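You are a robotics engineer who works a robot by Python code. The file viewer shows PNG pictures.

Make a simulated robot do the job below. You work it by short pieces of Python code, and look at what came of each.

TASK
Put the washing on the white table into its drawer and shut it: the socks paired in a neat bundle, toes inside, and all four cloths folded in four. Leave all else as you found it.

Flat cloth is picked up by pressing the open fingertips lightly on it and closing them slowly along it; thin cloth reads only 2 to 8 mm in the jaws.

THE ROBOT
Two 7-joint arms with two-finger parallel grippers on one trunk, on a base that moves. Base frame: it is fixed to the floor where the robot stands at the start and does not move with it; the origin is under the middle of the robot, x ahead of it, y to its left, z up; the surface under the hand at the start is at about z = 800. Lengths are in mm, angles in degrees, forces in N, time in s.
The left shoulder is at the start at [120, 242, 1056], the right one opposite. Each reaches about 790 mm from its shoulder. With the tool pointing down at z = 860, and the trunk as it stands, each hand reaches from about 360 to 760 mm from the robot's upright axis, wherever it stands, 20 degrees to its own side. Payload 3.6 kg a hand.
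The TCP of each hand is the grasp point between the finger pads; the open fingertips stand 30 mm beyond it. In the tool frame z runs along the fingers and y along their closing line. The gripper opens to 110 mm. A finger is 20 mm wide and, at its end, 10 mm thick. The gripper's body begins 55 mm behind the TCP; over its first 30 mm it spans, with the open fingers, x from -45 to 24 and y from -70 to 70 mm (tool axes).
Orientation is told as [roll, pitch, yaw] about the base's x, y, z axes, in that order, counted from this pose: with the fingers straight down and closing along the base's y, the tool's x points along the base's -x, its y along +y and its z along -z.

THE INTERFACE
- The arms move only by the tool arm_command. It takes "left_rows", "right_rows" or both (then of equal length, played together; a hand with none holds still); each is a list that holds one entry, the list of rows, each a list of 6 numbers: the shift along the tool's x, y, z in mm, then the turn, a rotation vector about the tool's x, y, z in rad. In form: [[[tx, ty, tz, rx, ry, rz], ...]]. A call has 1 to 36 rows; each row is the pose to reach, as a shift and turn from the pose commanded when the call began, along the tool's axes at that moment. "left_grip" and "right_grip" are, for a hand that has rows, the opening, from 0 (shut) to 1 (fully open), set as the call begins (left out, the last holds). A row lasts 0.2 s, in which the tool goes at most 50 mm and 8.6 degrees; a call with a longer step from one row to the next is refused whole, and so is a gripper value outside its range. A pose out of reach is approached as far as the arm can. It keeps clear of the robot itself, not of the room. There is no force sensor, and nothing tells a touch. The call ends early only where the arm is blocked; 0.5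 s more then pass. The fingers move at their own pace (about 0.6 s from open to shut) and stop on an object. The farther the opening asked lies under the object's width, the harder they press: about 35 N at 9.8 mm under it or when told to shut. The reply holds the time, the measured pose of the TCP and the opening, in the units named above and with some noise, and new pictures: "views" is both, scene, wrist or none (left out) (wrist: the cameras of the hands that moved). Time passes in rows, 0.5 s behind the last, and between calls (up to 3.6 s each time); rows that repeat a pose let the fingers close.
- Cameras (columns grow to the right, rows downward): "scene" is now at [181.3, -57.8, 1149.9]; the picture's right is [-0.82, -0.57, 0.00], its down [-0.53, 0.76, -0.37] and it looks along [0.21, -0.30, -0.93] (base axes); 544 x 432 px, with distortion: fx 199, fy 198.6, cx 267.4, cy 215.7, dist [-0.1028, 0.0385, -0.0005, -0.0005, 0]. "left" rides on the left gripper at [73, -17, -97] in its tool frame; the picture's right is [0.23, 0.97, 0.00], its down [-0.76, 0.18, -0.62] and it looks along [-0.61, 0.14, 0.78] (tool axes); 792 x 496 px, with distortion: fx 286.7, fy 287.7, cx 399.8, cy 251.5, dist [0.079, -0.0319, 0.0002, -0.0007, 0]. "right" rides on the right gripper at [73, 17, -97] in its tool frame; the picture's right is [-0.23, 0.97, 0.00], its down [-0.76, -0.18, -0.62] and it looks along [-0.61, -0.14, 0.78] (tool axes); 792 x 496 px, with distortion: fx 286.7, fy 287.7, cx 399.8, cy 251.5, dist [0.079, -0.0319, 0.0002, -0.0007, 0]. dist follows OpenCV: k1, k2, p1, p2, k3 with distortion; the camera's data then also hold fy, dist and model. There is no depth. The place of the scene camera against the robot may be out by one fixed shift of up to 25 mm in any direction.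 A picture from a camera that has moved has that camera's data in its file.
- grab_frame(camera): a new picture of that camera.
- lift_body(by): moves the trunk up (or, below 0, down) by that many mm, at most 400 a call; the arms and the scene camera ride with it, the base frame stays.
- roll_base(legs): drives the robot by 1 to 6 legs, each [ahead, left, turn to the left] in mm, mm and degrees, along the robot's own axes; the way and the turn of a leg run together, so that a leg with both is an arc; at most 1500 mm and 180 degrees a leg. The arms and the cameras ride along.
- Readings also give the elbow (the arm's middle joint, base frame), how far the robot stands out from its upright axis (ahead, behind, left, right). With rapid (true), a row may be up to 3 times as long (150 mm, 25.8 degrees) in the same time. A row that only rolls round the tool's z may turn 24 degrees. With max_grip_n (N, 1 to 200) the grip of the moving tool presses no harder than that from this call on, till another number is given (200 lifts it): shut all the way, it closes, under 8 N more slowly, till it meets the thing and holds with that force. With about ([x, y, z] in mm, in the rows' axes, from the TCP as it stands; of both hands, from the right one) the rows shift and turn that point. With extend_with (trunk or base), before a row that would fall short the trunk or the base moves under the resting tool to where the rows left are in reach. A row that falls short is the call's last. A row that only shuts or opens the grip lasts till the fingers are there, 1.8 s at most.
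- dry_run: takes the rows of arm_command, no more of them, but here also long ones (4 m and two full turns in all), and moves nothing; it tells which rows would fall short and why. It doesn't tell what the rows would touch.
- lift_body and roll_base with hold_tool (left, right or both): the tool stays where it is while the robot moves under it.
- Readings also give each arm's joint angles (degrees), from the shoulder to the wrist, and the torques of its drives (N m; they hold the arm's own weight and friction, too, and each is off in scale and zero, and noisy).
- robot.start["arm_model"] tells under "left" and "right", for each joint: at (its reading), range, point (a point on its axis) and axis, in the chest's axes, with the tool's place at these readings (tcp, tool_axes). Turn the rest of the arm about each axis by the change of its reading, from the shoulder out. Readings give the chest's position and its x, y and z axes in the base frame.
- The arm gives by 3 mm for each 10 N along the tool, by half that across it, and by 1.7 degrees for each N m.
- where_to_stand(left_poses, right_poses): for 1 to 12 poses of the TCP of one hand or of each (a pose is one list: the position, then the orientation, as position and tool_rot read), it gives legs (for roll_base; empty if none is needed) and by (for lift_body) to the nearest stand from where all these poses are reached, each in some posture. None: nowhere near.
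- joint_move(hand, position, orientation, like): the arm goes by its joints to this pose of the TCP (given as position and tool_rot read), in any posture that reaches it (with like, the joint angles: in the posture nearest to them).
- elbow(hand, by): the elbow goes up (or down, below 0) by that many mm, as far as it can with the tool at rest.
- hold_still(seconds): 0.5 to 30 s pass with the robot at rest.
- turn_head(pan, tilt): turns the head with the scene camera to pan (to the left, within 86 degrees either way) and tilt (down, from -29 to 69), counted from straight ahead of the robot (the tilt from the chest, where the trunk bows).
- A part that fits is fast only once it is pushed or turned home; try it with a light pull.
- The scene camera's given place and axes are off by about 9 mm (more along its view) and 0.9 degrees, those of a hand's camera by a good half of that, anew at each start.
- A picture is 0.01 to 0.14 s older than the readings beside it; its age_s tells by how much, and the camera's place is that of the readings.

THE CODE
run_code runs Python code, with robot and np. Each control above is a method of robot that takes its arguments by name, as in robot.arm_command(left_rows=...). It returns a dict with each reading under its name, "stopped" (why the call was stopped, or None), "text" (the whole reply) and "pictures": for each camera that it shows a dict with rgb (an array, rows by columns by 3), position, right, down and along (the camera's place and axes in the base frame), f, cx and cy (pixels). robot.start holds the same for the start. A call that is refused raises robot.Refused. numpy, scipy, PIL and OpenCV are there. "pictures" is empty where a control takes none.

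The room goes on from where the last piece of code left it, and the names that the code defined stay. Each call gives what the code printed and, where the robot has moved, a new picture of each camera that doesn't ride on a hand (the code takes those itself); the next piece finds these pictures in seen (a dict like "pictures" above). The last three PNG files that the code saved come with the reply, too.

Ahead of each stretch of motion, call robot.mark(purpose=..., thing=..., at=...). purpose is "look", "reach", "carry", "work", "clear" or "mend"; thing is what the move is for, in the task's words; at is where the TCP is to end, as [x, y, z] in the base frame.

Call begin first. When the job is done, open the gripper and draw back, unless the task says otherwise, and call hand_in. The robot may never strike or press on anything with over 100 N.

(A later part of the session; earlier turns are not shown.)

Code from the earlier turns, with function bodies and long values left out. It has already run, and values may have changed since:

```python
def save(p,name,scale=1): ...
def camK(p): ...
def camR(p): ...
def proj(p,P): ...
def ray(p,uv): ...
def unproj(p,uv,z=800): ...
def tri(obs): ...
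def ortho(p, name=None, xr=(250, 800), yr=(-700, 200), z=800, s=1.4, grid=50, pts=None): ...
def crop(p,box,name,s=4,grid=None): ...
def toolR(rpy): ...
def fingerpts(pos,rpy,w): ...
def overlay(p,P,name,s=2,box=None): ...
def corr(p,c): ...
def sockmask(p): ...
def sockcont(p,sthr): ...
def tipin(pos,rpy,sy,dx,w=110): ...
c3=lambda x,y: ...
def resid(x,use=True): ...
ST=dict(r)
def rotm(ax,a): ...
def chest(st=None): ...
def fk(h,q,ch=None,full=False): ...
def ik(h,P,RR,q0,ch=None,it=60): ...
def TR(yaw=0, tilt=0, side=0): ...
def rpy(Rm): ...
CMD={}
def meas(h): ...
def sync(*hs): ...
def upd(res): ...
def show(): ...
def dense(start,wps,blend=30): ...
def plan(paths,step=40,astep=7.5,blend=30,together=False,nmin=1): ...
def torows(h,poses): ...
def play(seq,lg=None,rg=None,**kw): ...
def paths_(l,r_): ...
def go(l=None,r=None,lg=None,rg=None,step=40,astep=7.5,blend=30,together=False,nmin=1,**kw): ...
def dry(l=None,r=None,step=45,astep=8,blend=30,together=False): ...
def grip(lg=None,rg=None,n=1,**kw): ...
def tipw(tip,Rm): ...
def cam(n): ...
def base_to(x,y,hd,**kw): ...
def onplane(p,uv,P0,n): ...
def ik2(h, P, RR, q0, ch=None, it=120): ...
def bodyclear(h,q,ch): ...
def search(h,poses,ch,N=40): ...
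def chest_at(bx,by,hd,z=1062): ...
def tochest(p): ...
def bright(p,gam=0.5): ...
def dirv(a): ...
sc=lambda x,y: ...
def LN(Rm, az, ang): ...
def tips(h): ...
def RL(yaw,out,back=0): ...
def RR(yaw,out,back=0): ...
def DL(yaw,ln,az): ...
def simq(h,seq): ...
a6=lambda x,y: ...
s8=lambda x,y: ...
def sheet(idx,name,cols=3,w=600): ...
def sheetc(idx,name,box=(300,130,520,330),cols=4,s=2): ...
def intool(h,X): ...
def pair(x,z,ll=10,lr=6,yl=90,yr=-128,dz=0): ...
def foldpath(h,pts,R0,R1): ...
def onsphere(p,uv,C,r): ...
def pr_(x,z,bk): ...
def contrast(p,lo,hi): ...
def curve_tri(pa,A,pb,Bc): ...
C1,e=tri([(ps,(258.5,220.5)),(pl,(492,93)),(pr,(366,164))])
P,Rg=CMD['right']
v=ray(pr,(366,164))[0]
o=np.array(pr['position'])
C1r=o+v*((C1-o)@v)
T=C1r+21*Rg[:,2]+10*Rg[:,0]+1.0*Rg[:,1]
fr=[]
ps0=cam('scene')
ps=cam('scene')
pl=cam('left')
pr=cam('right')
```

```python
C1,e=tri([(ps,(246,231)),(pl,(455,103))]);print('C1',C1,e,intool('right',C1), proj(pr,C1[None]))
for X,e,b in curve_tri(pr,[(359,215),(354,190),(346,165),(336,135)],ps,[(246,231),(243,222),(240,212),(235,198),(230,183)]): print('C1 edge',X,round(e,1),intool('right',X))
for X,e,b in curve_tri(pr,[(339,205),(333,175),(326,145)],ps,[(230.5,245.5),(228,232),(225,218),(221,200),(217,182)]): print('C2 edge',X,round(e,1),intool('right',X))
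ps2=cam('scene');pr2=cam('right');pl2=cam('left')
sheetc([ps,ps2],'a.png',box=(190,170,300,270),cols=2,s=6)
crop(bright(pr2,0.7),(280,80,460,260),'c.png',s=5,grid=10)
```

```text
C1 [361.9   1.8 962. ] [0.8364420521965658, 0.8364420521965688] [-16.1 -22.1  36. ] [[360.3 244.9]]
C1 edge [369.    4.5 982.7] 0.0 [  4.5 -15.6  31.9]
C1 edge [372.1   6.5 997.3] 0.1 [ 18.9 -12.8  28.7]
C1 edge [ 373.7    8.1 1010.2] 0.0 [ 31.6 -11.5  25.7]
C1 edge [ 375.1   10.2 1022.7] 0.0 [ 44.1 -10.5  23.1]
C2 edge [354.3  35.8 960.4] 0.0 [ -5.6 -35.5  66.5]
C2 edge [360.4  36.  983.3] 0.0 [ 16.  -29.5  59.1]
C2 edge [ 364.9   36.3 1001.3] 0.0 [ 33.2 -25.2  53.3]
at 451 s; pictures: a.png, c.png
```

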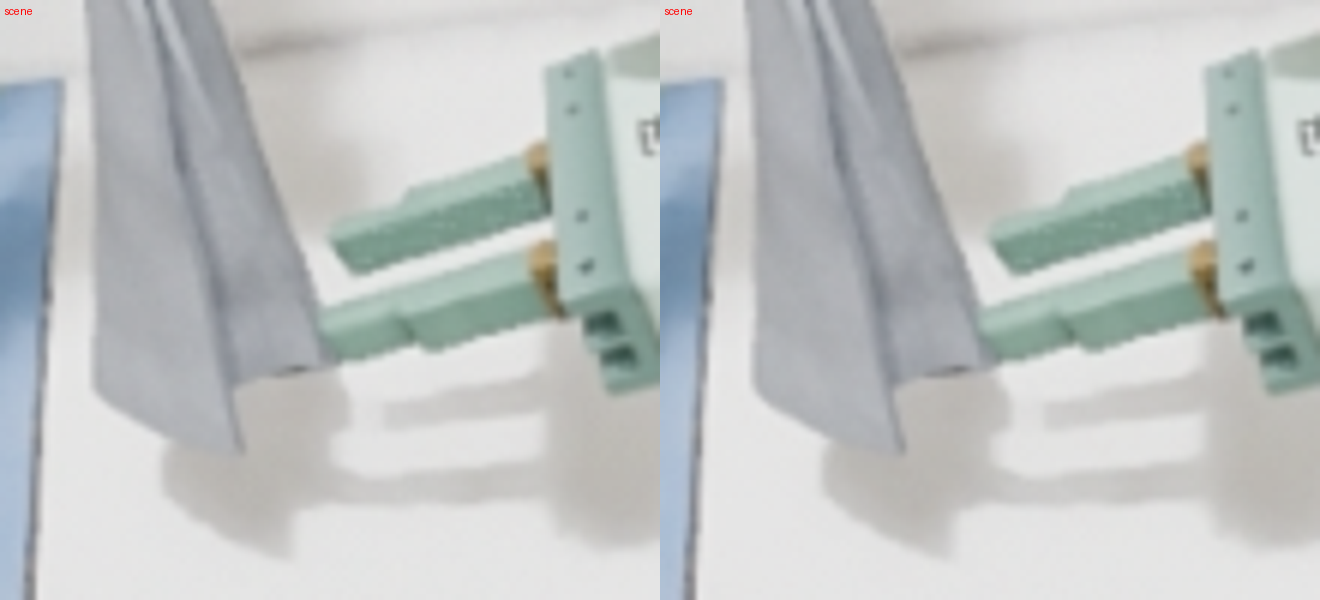

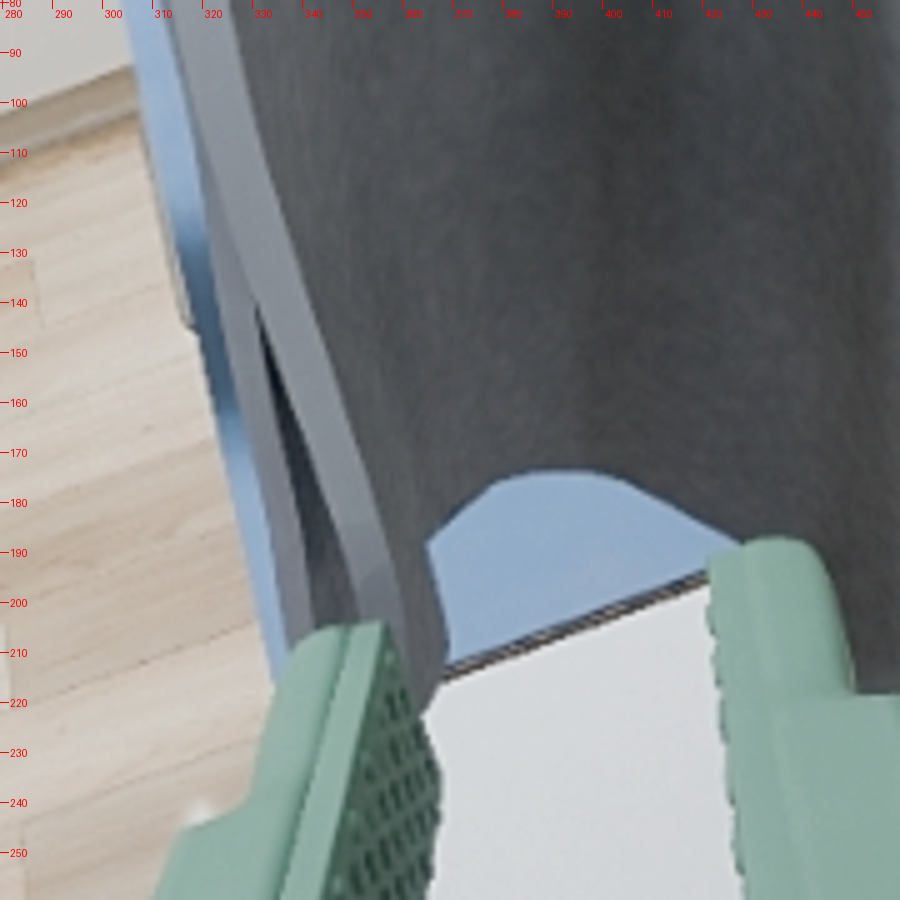

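```python
P,Rg=CMD['right']
w1=P+Rg@np.array([-4,-10,-6]);w2=P+Rg@np.array([-6,-18,-3]);w3=P+Rg@np.array([-6,-18,25])
go(r=[(w1,Rg),(w2,Rg),(w3,Rg)],step=15,blend=4)
grip(rg=0,max_grip_n=25)
show()
ps=cam('scene'); pl=cam('left'); pr=cam('right')
crop(ps,(190,150,330,270),'a.png',s=6,grid=10); crop(bright(pr,0.7),(280,80,460,260),'c.png',s=5,grid=10)
```

```text
l [ 411.    50.4 1189.9] [  0.3 -15.1 169.7] w 2.9 d [3.4 1.7 0.9] q [ 140.   -2. -122.   53.  -80.  132.  -13.] el [ 241.  230. 1339.]
r [364.   -4.7 975.7] [  0.9  67.7 -99.2] w 0.0 d [-0.2  0.2 -0. ] q [ 66.  48. -69. 119. -97.  36. -36.] el [ 195. -433. 1027.]
t 453.2 base [-90.9, 22.5, 0.2] chest [-24.6, 21.8, 1153.9] out [629.0, 324.0, 304.0, 525.0]
at 453 s; pictures: scene, a.png, c.png
```

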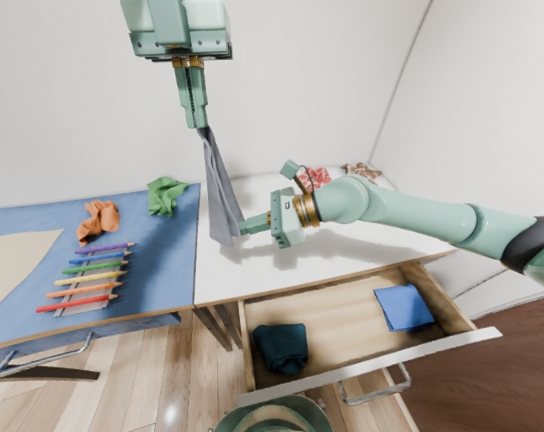

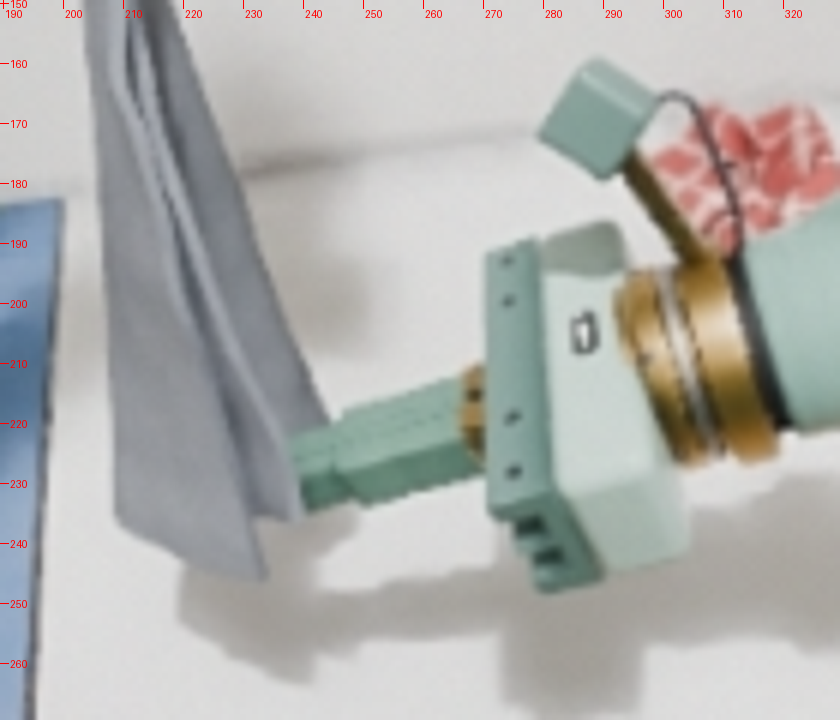

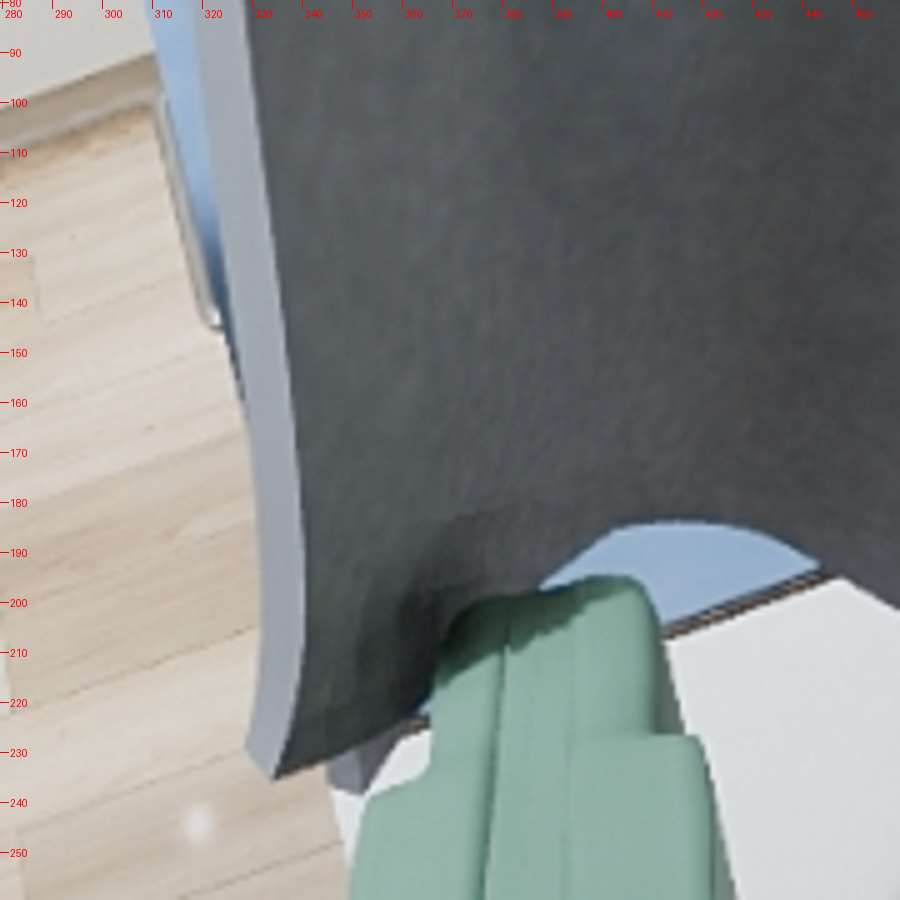

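```python
P,Rg=CMD['right']
go(r=[(P+Rg@np.array([0,0,-25]),Rg),(P+Rg@np.array([0,-4,-55]),Rg)],step=25,blend=8)
grip(rg=40,max_grip_n=25)
fr=[cam('right')]
for k in range(2):
    upd(robot.hold_still(seconds=0.5)); fr.append(cam('right'))
ps=cam('scene'); pl=cam('left'); pr=cam('right')
sheetc(fr,'c.png',box=(300,100,460,260),cols=3,s=3)
crop(ps,(190,170,300,270),'a.png',s=7,grid=10);crop(bright(pl,0.8),(400,60,520,180),'b.png',s=6,grid=10)
```

```text
at 457 s; pictures: scene, c.png, a.png, b.png
```

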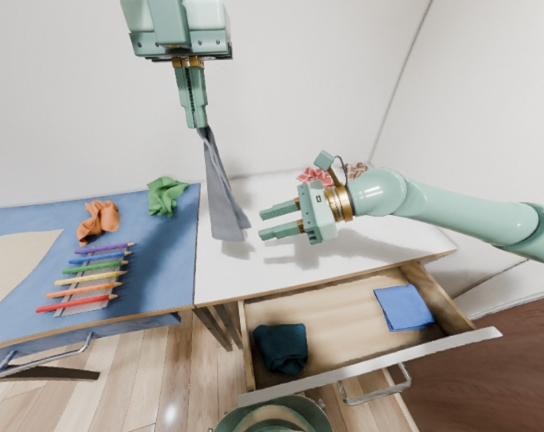

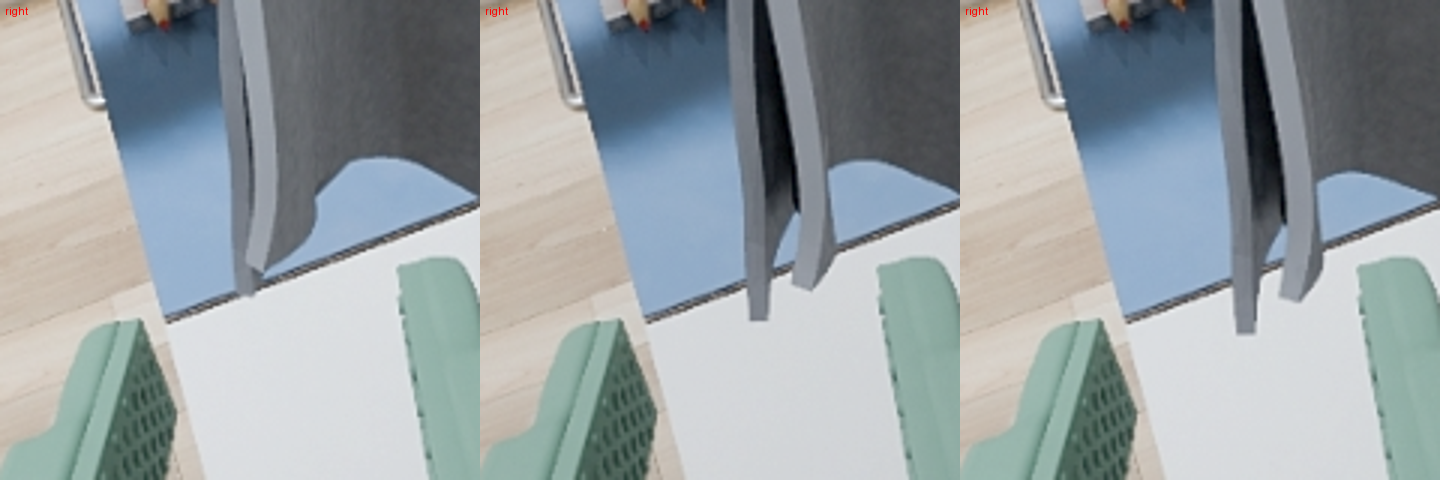

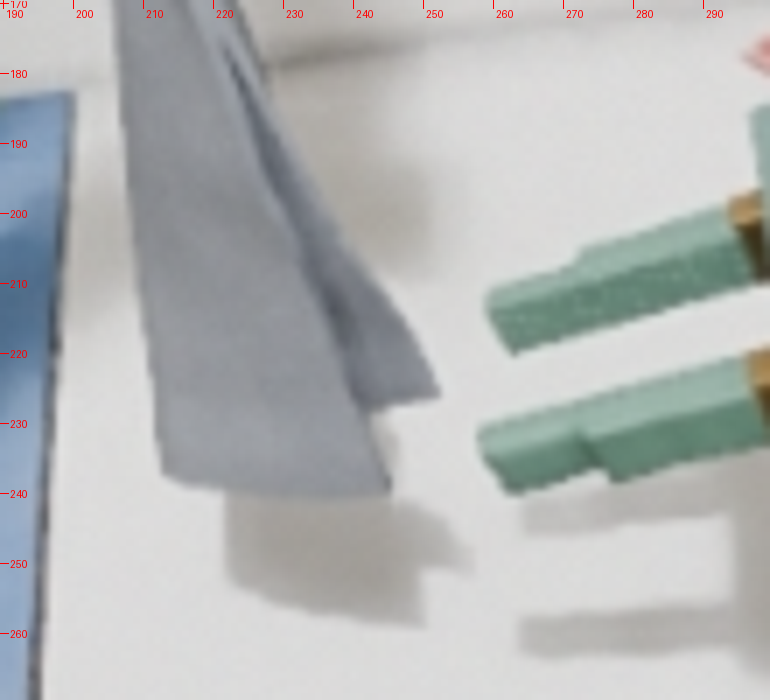

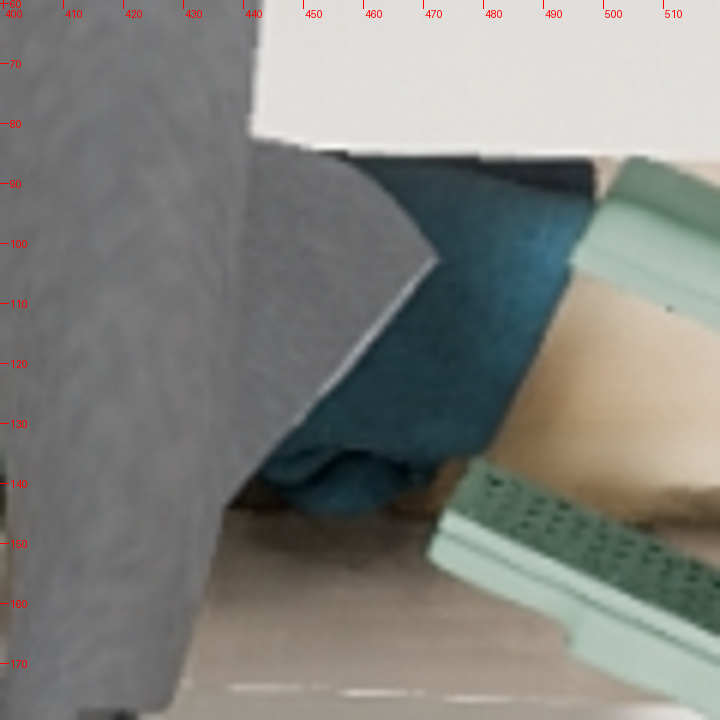

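```python
upd(robot.hold_still(seconds=3))
fr=[];fs=[]
for k in range(5):
    upd(robot.hold_still(seconds=0.5)); fr.append(cam('right')); fs.append(cam('left'))
print([f['t'] for f in fr])
sheetc(fr,'c.png',box=(340,120,460,240),cols=5,s=3)
sheetc(fs,'b.png',box=(410,60,510,160),cols=5,s=3)
```

```text
[462.0, 462.7, 463.5, 464.0, 464.5]
at 465 s; pictures: scene, c.png, b.png
```

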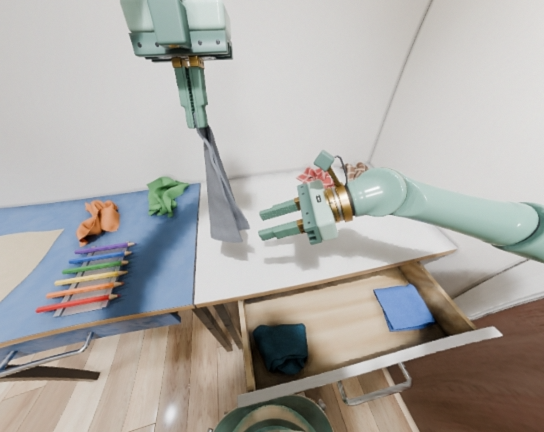

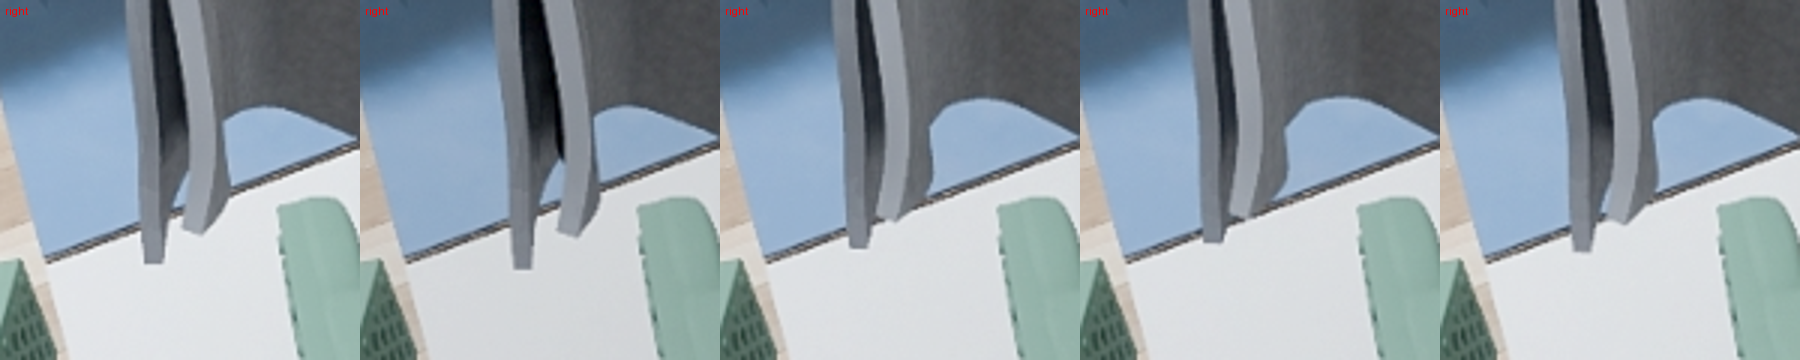

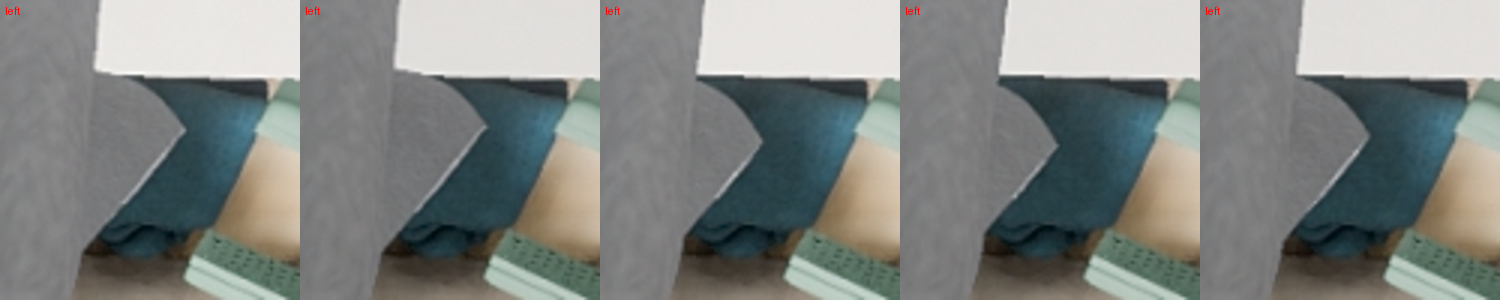

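```python
L=[(471.5,103.3),(472,102.3),(464,107),(462.5,108.5),(466.5,105)]
Rr_=[(405,197),(410,198),(397,193),(394,192),(400,194)]
XX=[]
for a,b,p1,p2 in zip(L,Rr_,fs,fr):
    X,e=tri([(p1,a),(p2,b)]);XX.append(X);print(intool('right',X),np.round(e,1))
ps=cam('scene');pr=cam('right');pl=cam('left')
crop(ps,(190,170,300,270),'a.png',s=7,grid=10);crop(bright(pr,0.7),(340,120,460,240),'c.png',s=6,grid=10)
```

```text
[-0.9  8.7 51.6] [2.4 2.4]
[-1.5 10.4 51.5] [1.4 1.4]
[ 0.   3.9 56.7] [1.8 1.8]
[ 0.7  2.4 57.4] [1.9 1.9]
[-0.3  5.9 55.3] [2.2 2.2]
at 465 s; pictures: a.png, c.png
```

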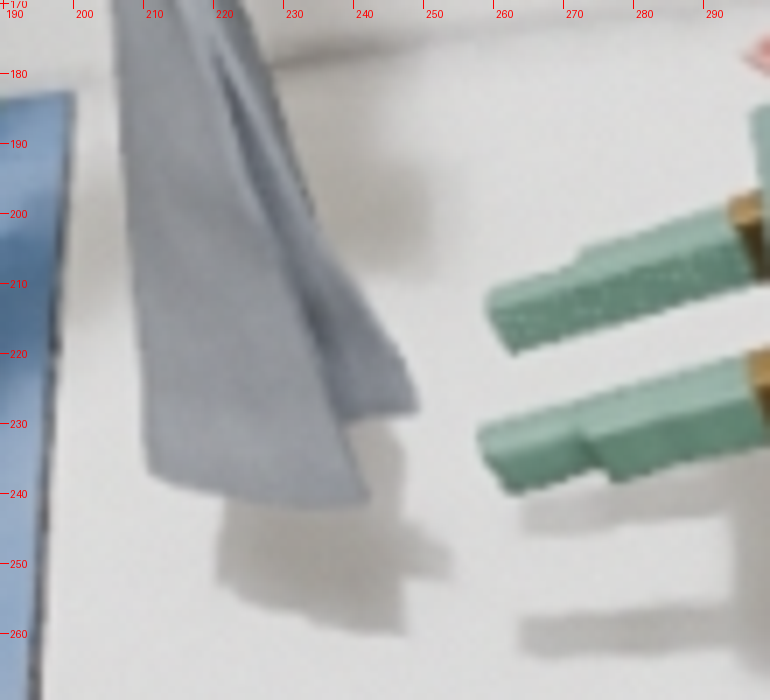

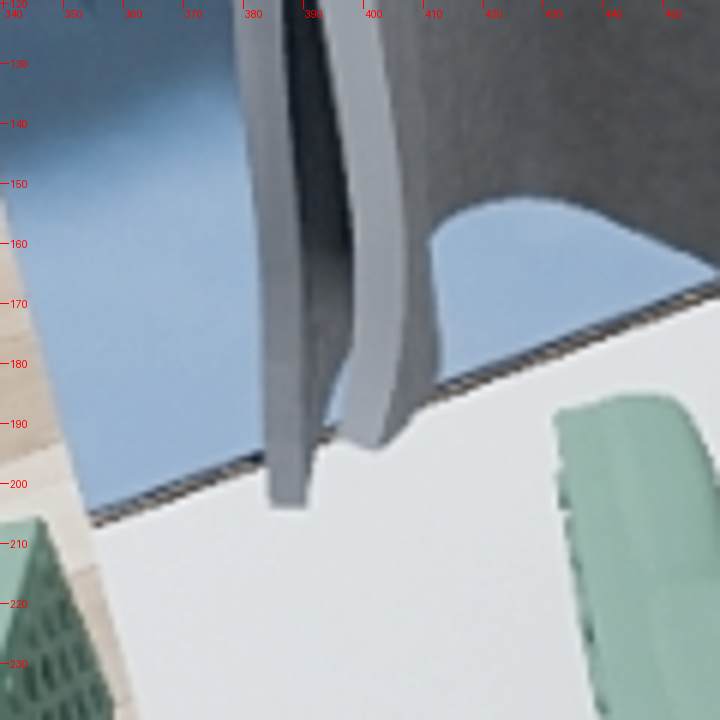

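```python
X,e=tri([(ps,(249,228.3)),(pr,(399,193.5))]);print('C1',intool('right',X),e)
X,e=tri([(ps,(242,241)),(pr,(387.5,204))]);print('C2',intool('right',X),e)
for X,e,b in curve_tri(pr,[(387,185),(386,165),(384,145)],ps,[(242,241),(238,229),(234,216),(229,200),(224,185)]): print('C2 edge',round(e,1),intool('right',X))
for X,e,b in curve_tri(pr,[(402,180),(402,160),(399,140)],ps,[(249,228.3),(246,220),(241,211),(235,201),(229,188)]): print('C1 edge',round(e,1),intool('right',X))
```

```text
C1 [-1.5  2.2 56.7] [2.008421433522781, 2.0084214335228583]
C2 [-19.4  -9.6  80.6] [2.0328068734638234, 2.032806873463714]
C2 edge 0.1 [-2.4 -4.9 76.4]
C2 edge 0.0 [11.1 -1.9 73.5]
C2 edge 0.1 [23.2  0.2 70.4]
C1 edge 0.0 [ 8.5  6.8 55.1]
C1 edge 0.0 [19.2  9.1 54.2]
C1 edge 0.1 [29.2  9.8 53.6]
at 465 s; pictures: none, as the robot has not moved
```

```python
P,Rg=CMD['right']
go(r=[(P+Rg@np.array([6,5,15]),Rg),(P+Rg@np.array([6.5,5,40.5]),Rg)],step=20,blend=5)
grip(rg=0,max_grip_n=25)
show()
ps=cam('scene'); pl=cam('left'); pr=cam('right')
crop(ps,(190,150,330,270),'a.png',s=6,grid=10); crop(bright(pr,0.7),(300,100,480,280),'c.png',s=5,grid=10)
```

```text
l [ 411.    50.3 1189.8] [  0.3 -15.1 169.7] w 2.9 d [3.4 1.6 0.8] q [ 140.   -2. -122.   53.  -80.  132.  -13.] el [ 241.  230. 1339.]
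r [363.5 -15.2 986.1] [  0.5  67.6 -99.8] w 3.3 d [ 0.2  0.7 -1.1] q [ 66.  50. -68. 120. -94.  38. -38.] el [ 187. -437. 1039.]
t 467.1 base [-90.9, 22.5, 0.2] chest [-24.6, 21.7, 1153.9] out [629.0, 324.0, 304.0, 533.0]
at 467 s; pictures: scene, a.png, c.png
```

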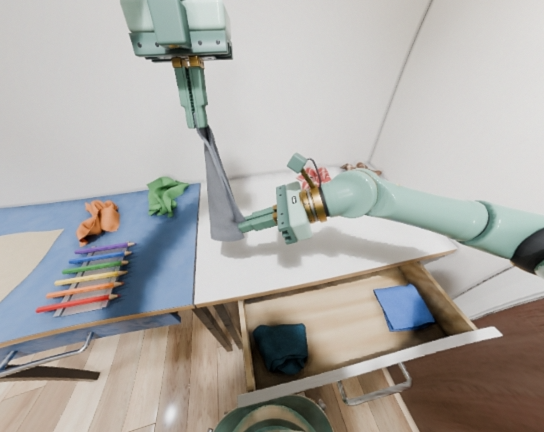

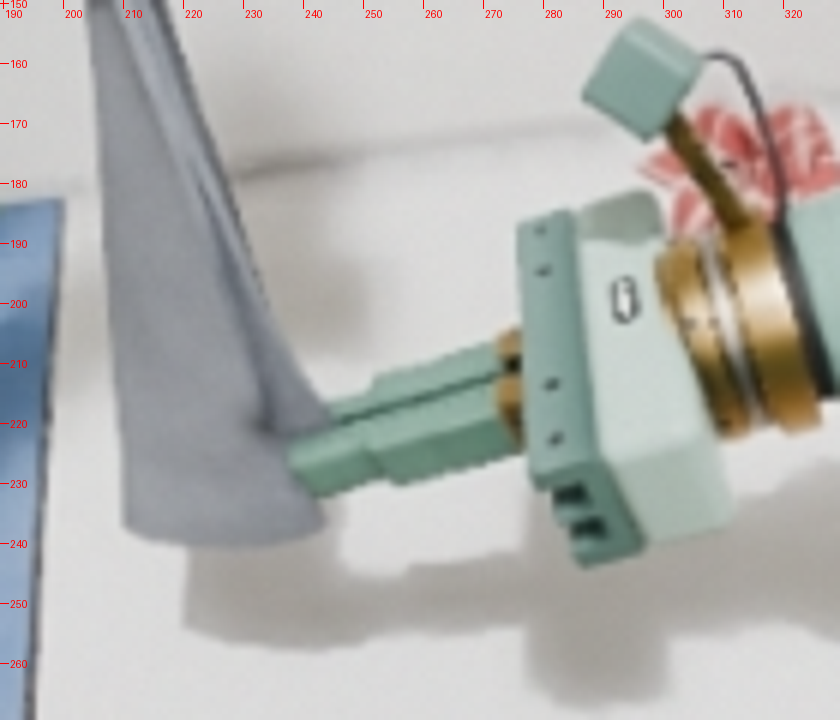

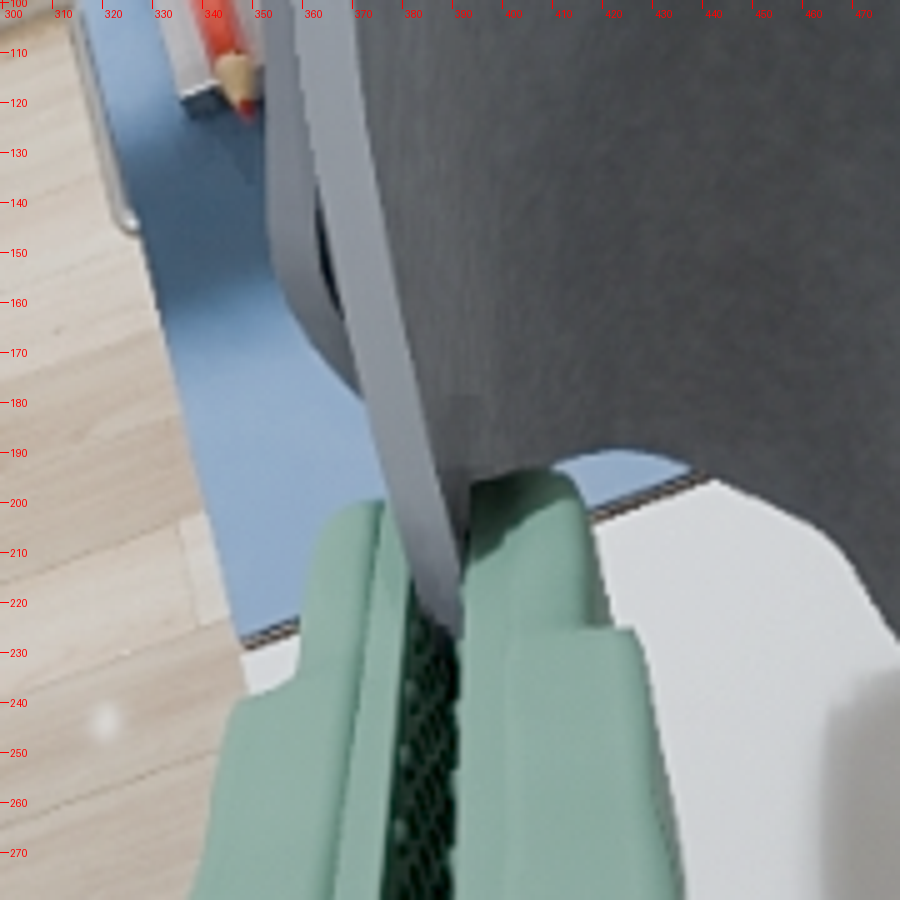

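```python
l2=[tipw((375,72,1135),DL(130,-2,130)),tipw((335,90,1062),RL(90,9))]
r2=[tipw((352,-75,1030),DL(-95,42,-95)),tipw((335,-128,1060),RR(-90,14))]
t=dry(l=l2,r=r2,together=True)
if 'every row' in t:
    robot.mark(purpose='work',thing='grey cloth',at=[float(v) for v in r2[-1][0]])
    go(l=l2,r=r2,together=True,step=30,astep=6.5,max_grip_n=25)
    show()
    ps=cam('scene'); pl=cam('left'); pr=cam('right')
    crop(ps,(100,100,400,340),'a.png',s=3.5,grid=20); save(pl,'l.png'); save(pr,'r.png')
```

```text
12 rows: every row is in reach
l [ 336.4   96.7 1094.5] [ 0.3  9.  90.1] w 2.9 d [1.4 2.  2.9] q [ 134.   30. -106.  109.  -85.   89.  -43.] el [ 234.  396. 1303.]
r [ 334.2 -134.5 1088.9] [  0.5  14.  -90.1] w 3.0 d [-0.8  0.8 -0.2] q [ 113.   49.  -81.  118. -104.  108.  -53.] el [ 215. -433. 1204.]
t 470.4 base [-90.9, 22.5, 0.2] chest [-26.1, 21.4, 1154.5] out [489.0, 324.0, 437.0, 526.0]
at 471 s; pictures: scene, a.png, l.png, r.png
```

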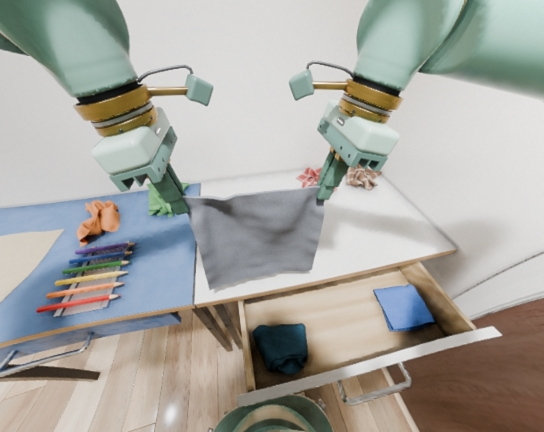

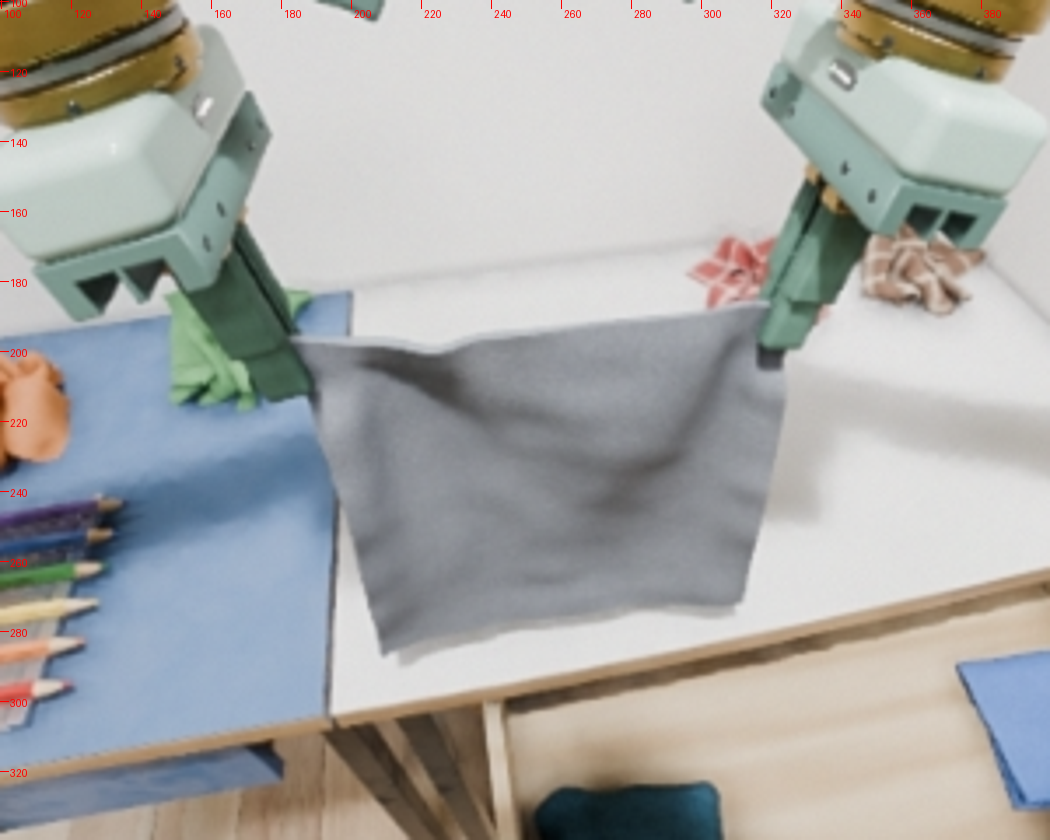

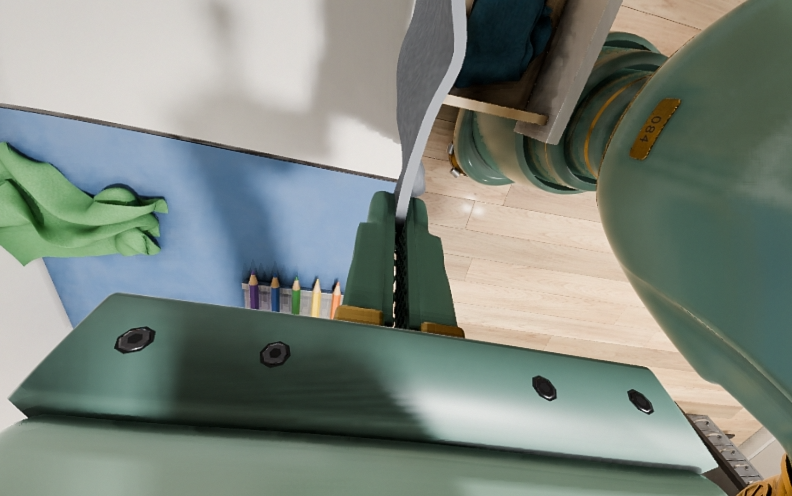

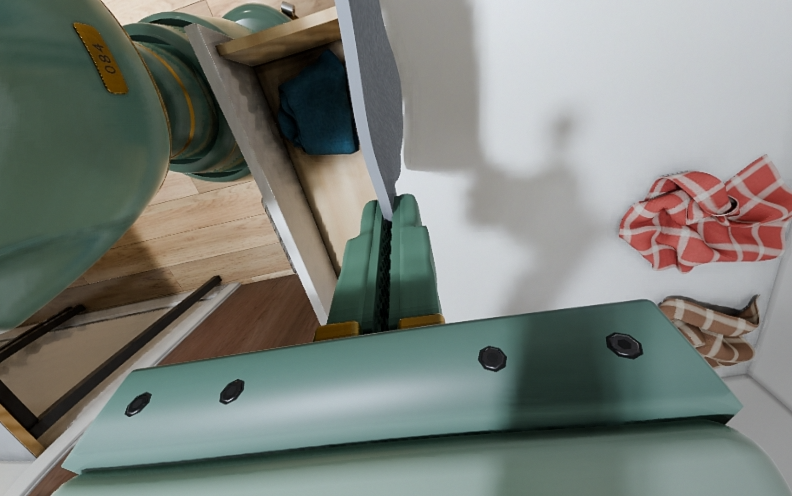

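```python
n=np.array([1,0,0.])
pts={'Ltop':(183,196),'Lside':(189.5,213),'Rtop':(318,185.5),'Rside':(323,206),'Rside2':(316,203),'BL':(209,286),'BR':(311,272.5),'LtipA':(174,214),'LtipB':(188,212),'RtipA':(317,199),'RtipB':(328,198)}
for k,uv in pts.items(): print(k,onplane(ps,np.array([uv],float),(335,0,0),n)[0])
crop(pl,(350,150,460,260),'a.png',s=7,grid=10);crop(pr,(340,150,450,260),'b.png',s=7,grid=10)
for h,p,uv in (('left',pl,(400.5,222)),('right',pr,(389,221))):
    P=np.array(ST[h+'_position']);Rm=CMD[h][1]
    print(h,intool(h,onplane(p,np.array([uv],float),P+10*Rm[:,0],Rm[:,0])[0]))
```

```text
Ltop [ 335.    84.3 1088.1]
Lside [ 335.    84.6 1053.7]
Rtop [ 335.  -120.8 1078.6]
Rside [ 335.  -138.2 1031.9]
Rside2 [ 335.  -123.6 1041.2]
BL [335.  109.3 806.9]
BR [ 335. -153.  792.]
LtipA [ 335.   108.1 1055.7]
LtipB [ 335.    86.2 1056.2]
RtipA [ 335.  -123.9 1050.1]
RtipB [ 335.  -143.9 1049.4]
left [10.  -1.7 11. ]
right [10.   3.2 13. ]
at 471 s; pictures: a.png, b.png
```

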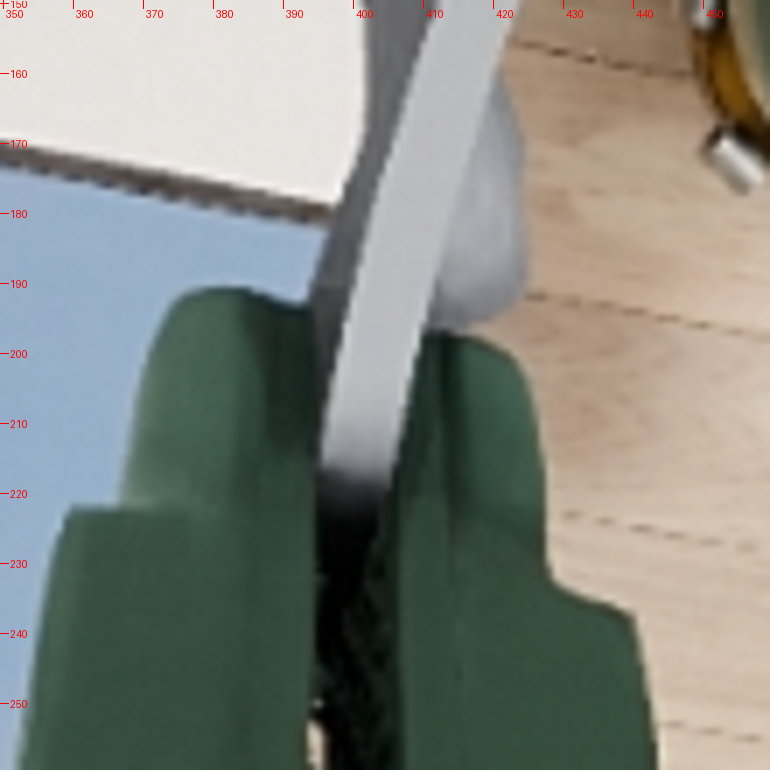

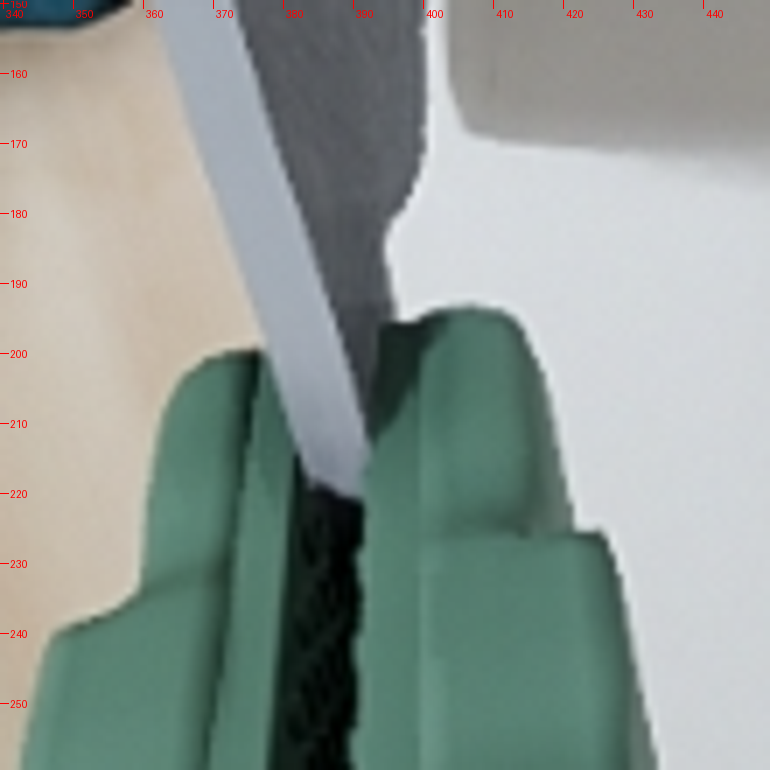

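```python
pts=[(338,1040),(352,1018),(435,992),(498,945),(542,897)]
backs=[0,0,1,3,5]
l2=[tipw((x,95+0.0,z),RL(90,9,b)) for (x,z),b in zip(pts,backs)]
r2=[tipw((x+2,-133,z),RR(-90,14,b)) for (x,z),b in zip(pts,backs)]
t=dry(l=l2,r=r2,together=True)
if 'every row' in t:
    robot.mark(purpose='work',thing='grey cloth',at=[float(v) for v in r2[-1][0]])
    go(l=l2,r=r2,together=True,step=26,blend=20,max_grip_n=25)
    show()
    ps=cam('scene'); pl=cam('left'); pr=cam('right')
    ortho(ps,'a.png',xr=(280,600),yr=(-220,170),z=802,s=2.6,grid=25); save(pl,'l.png'); save(pr,'r.png')
```

```text
7 rows: every row is in reach
l [540.4  99.4 925. ] [-4.7  9.  89.3] w 2.9 d [ 1.  -0.3 -1.5] q [ 108.   12. -114.   60.  -90.   77.  -70.] el [ 303.  302. 1179.]
r [ 540.5 -140.5  927.8] [  5.3  14.  -88.7] w 3.0 d [-1.  -0.2  1.8] q [  97.   29.  -91.   68. -109.   87.  -78.] el [ 280. -347. 1133.]
t 476.2 base [-90.9, 22.5, 0.2] chest [-25.7, 22.8, 1153.3] out [683.0, 324.0, 356.0, 435.0]
at 476 s; pictures: scene, a.png, l.png, r.png
```

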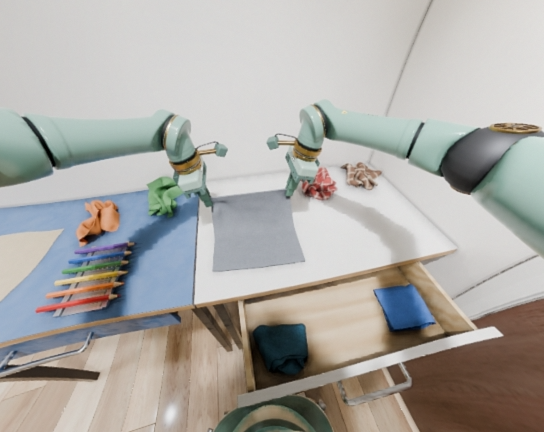

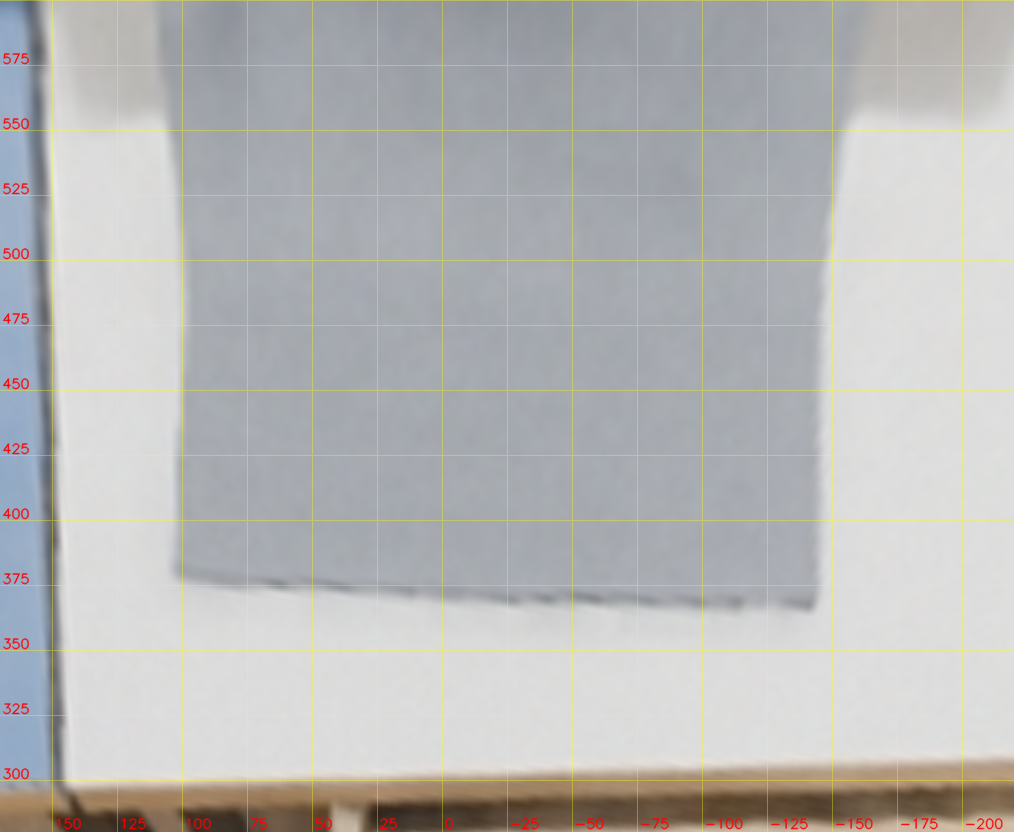

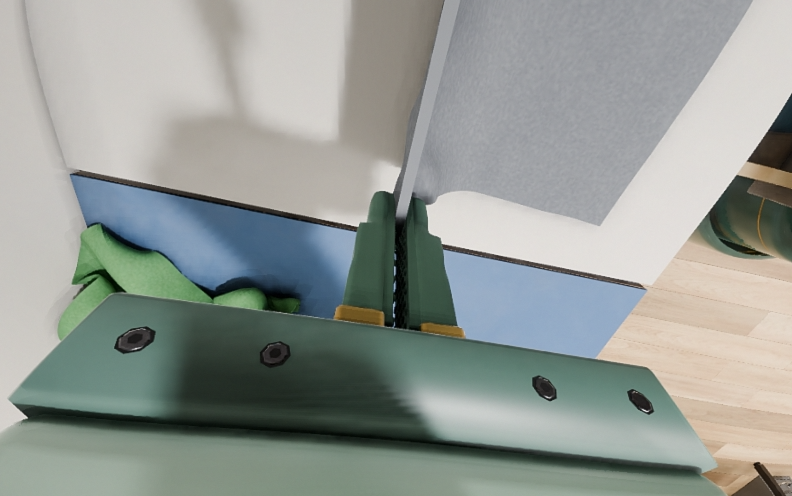

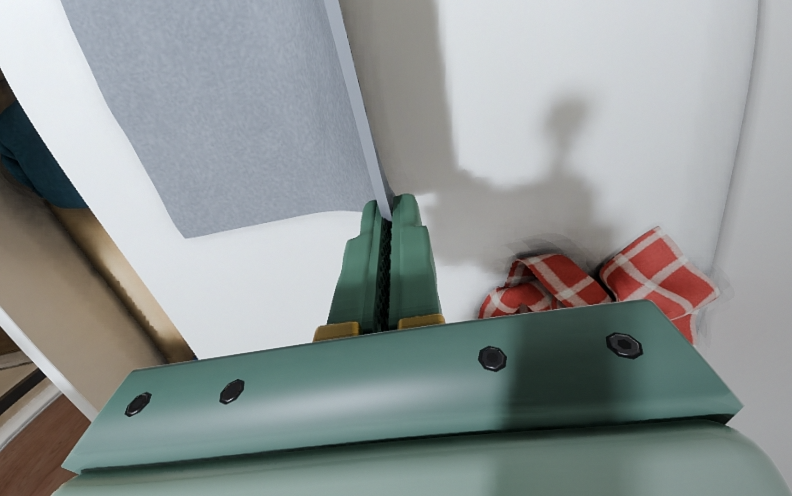

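```python
crop(pl,(570,190,660,300),'a.png',s=7,grid=10);crop(pr,(140,190,230,280),'b.png',s=7,grid=10)
print('D',unproj(pl,np.array([[600,225.]]),802),'table corner',unproj(pl,np.array([[645,287.]]),799.5))
print('C',unproj(pr,np.array([[185,238.]]),802),'edge',unproj(pr,np.array([[199,358.],[100,215]]),799.5))
print(unproj(ps,np.array([[213.5,271],[304,261.]]),802))
```

```text
D [[378.9 100.1 802. ]] table corner [[309.  145.5 799.5]]
C [[ 369.4 -141.8  802. ]] edge [[ 318.4 -261.3  799.5]
 [ 316.2 -110.7  799.5]]
[[ 378.2   99.4  802. ]
 [ 366.7 -141.4  802. ]]
at 476 s; pictures: a.png, b.png
```

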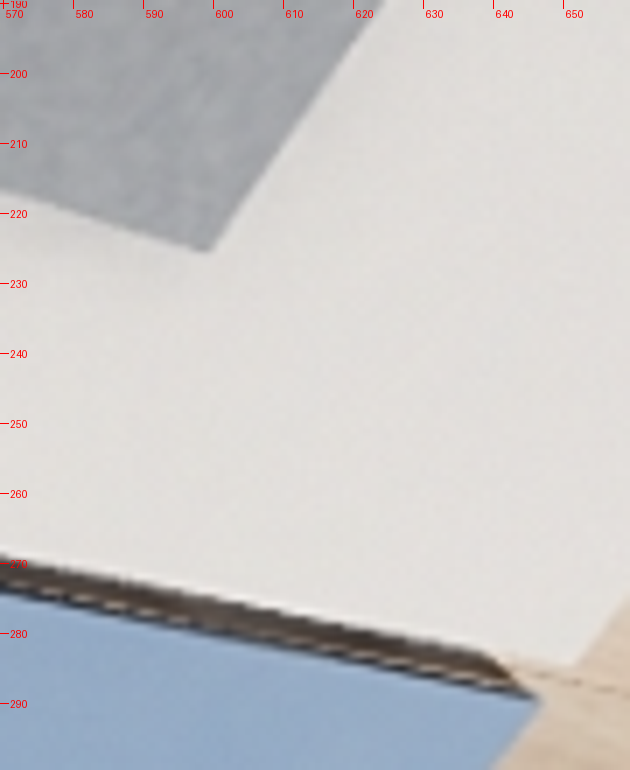

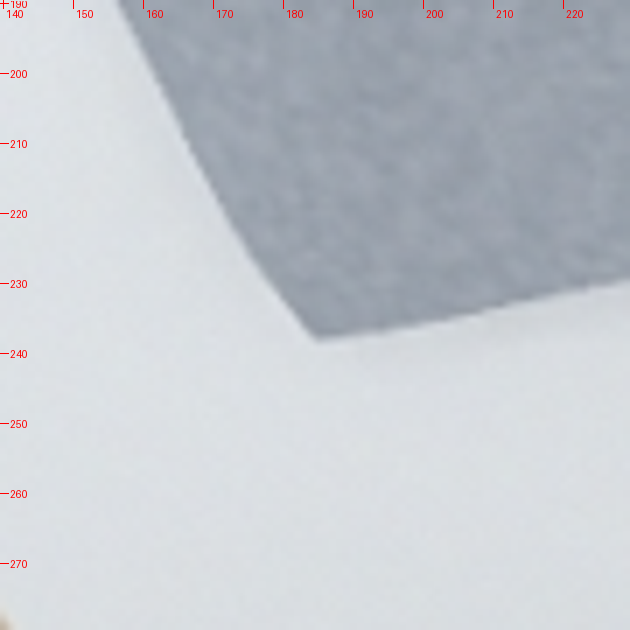

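```python
RLf=DL(72,33,162);RRf=DL(-72,33,-157)
l2=foldpath('left',[(506,95,897),(459,95,884),(428,94,853),(411,94,821)],CMD['left'][1],RLf)
r2=foldpath('right',[(502,-133,897),(450,-133,884),(416,-134,853),(398,-134,821)],CMD['right'][1],RRf)
t=dry(l=l2,r=r2,together=True)
if 'every row' in t:
    robot.mark(purpose='work',thing='grey cloth',at=[float(v) for v in r2[-1][0]])
    go(l=l2,r=r2,together=True,step=22,astep=6,blend=15,max_grip_n=25)
    show()
    ps=cam('scene'); pl=cam('left'); pr=cam('right')
    ortho(ps,'a.png',xr=(280,600),yr=(-220,170),z=805,s=2.6,grid=25); save(pl,'l.png'); save(pr,'r.png')
```

```text
6 rows: every row is in reach
l [397.8  98.2 846.7] [-32.9   0.5  72.1] w 2.9 d [ 2.3 -0.8  0.5] q [ 109.   23. -129.  117. -157.   62.   -6.] el [ 285.  368. 1176.]
r [ 382.4 -140.1  846. ] [ 33.3   2.7 -71.2] w 3.0 d [-0.6  0.3 -0.2] q [  83.   52. -101.  125. -164.   70.  -38.] el [ 199. -444. 1084.]
t 478.7 base [-90.9, 22.5, 0.2] chest [-25.2, 21.9, 1154.8] out [517.0, 324.0, 414.0, 536.0]
at 479 s; pictures: scene, a.png, l.png, r.png
```

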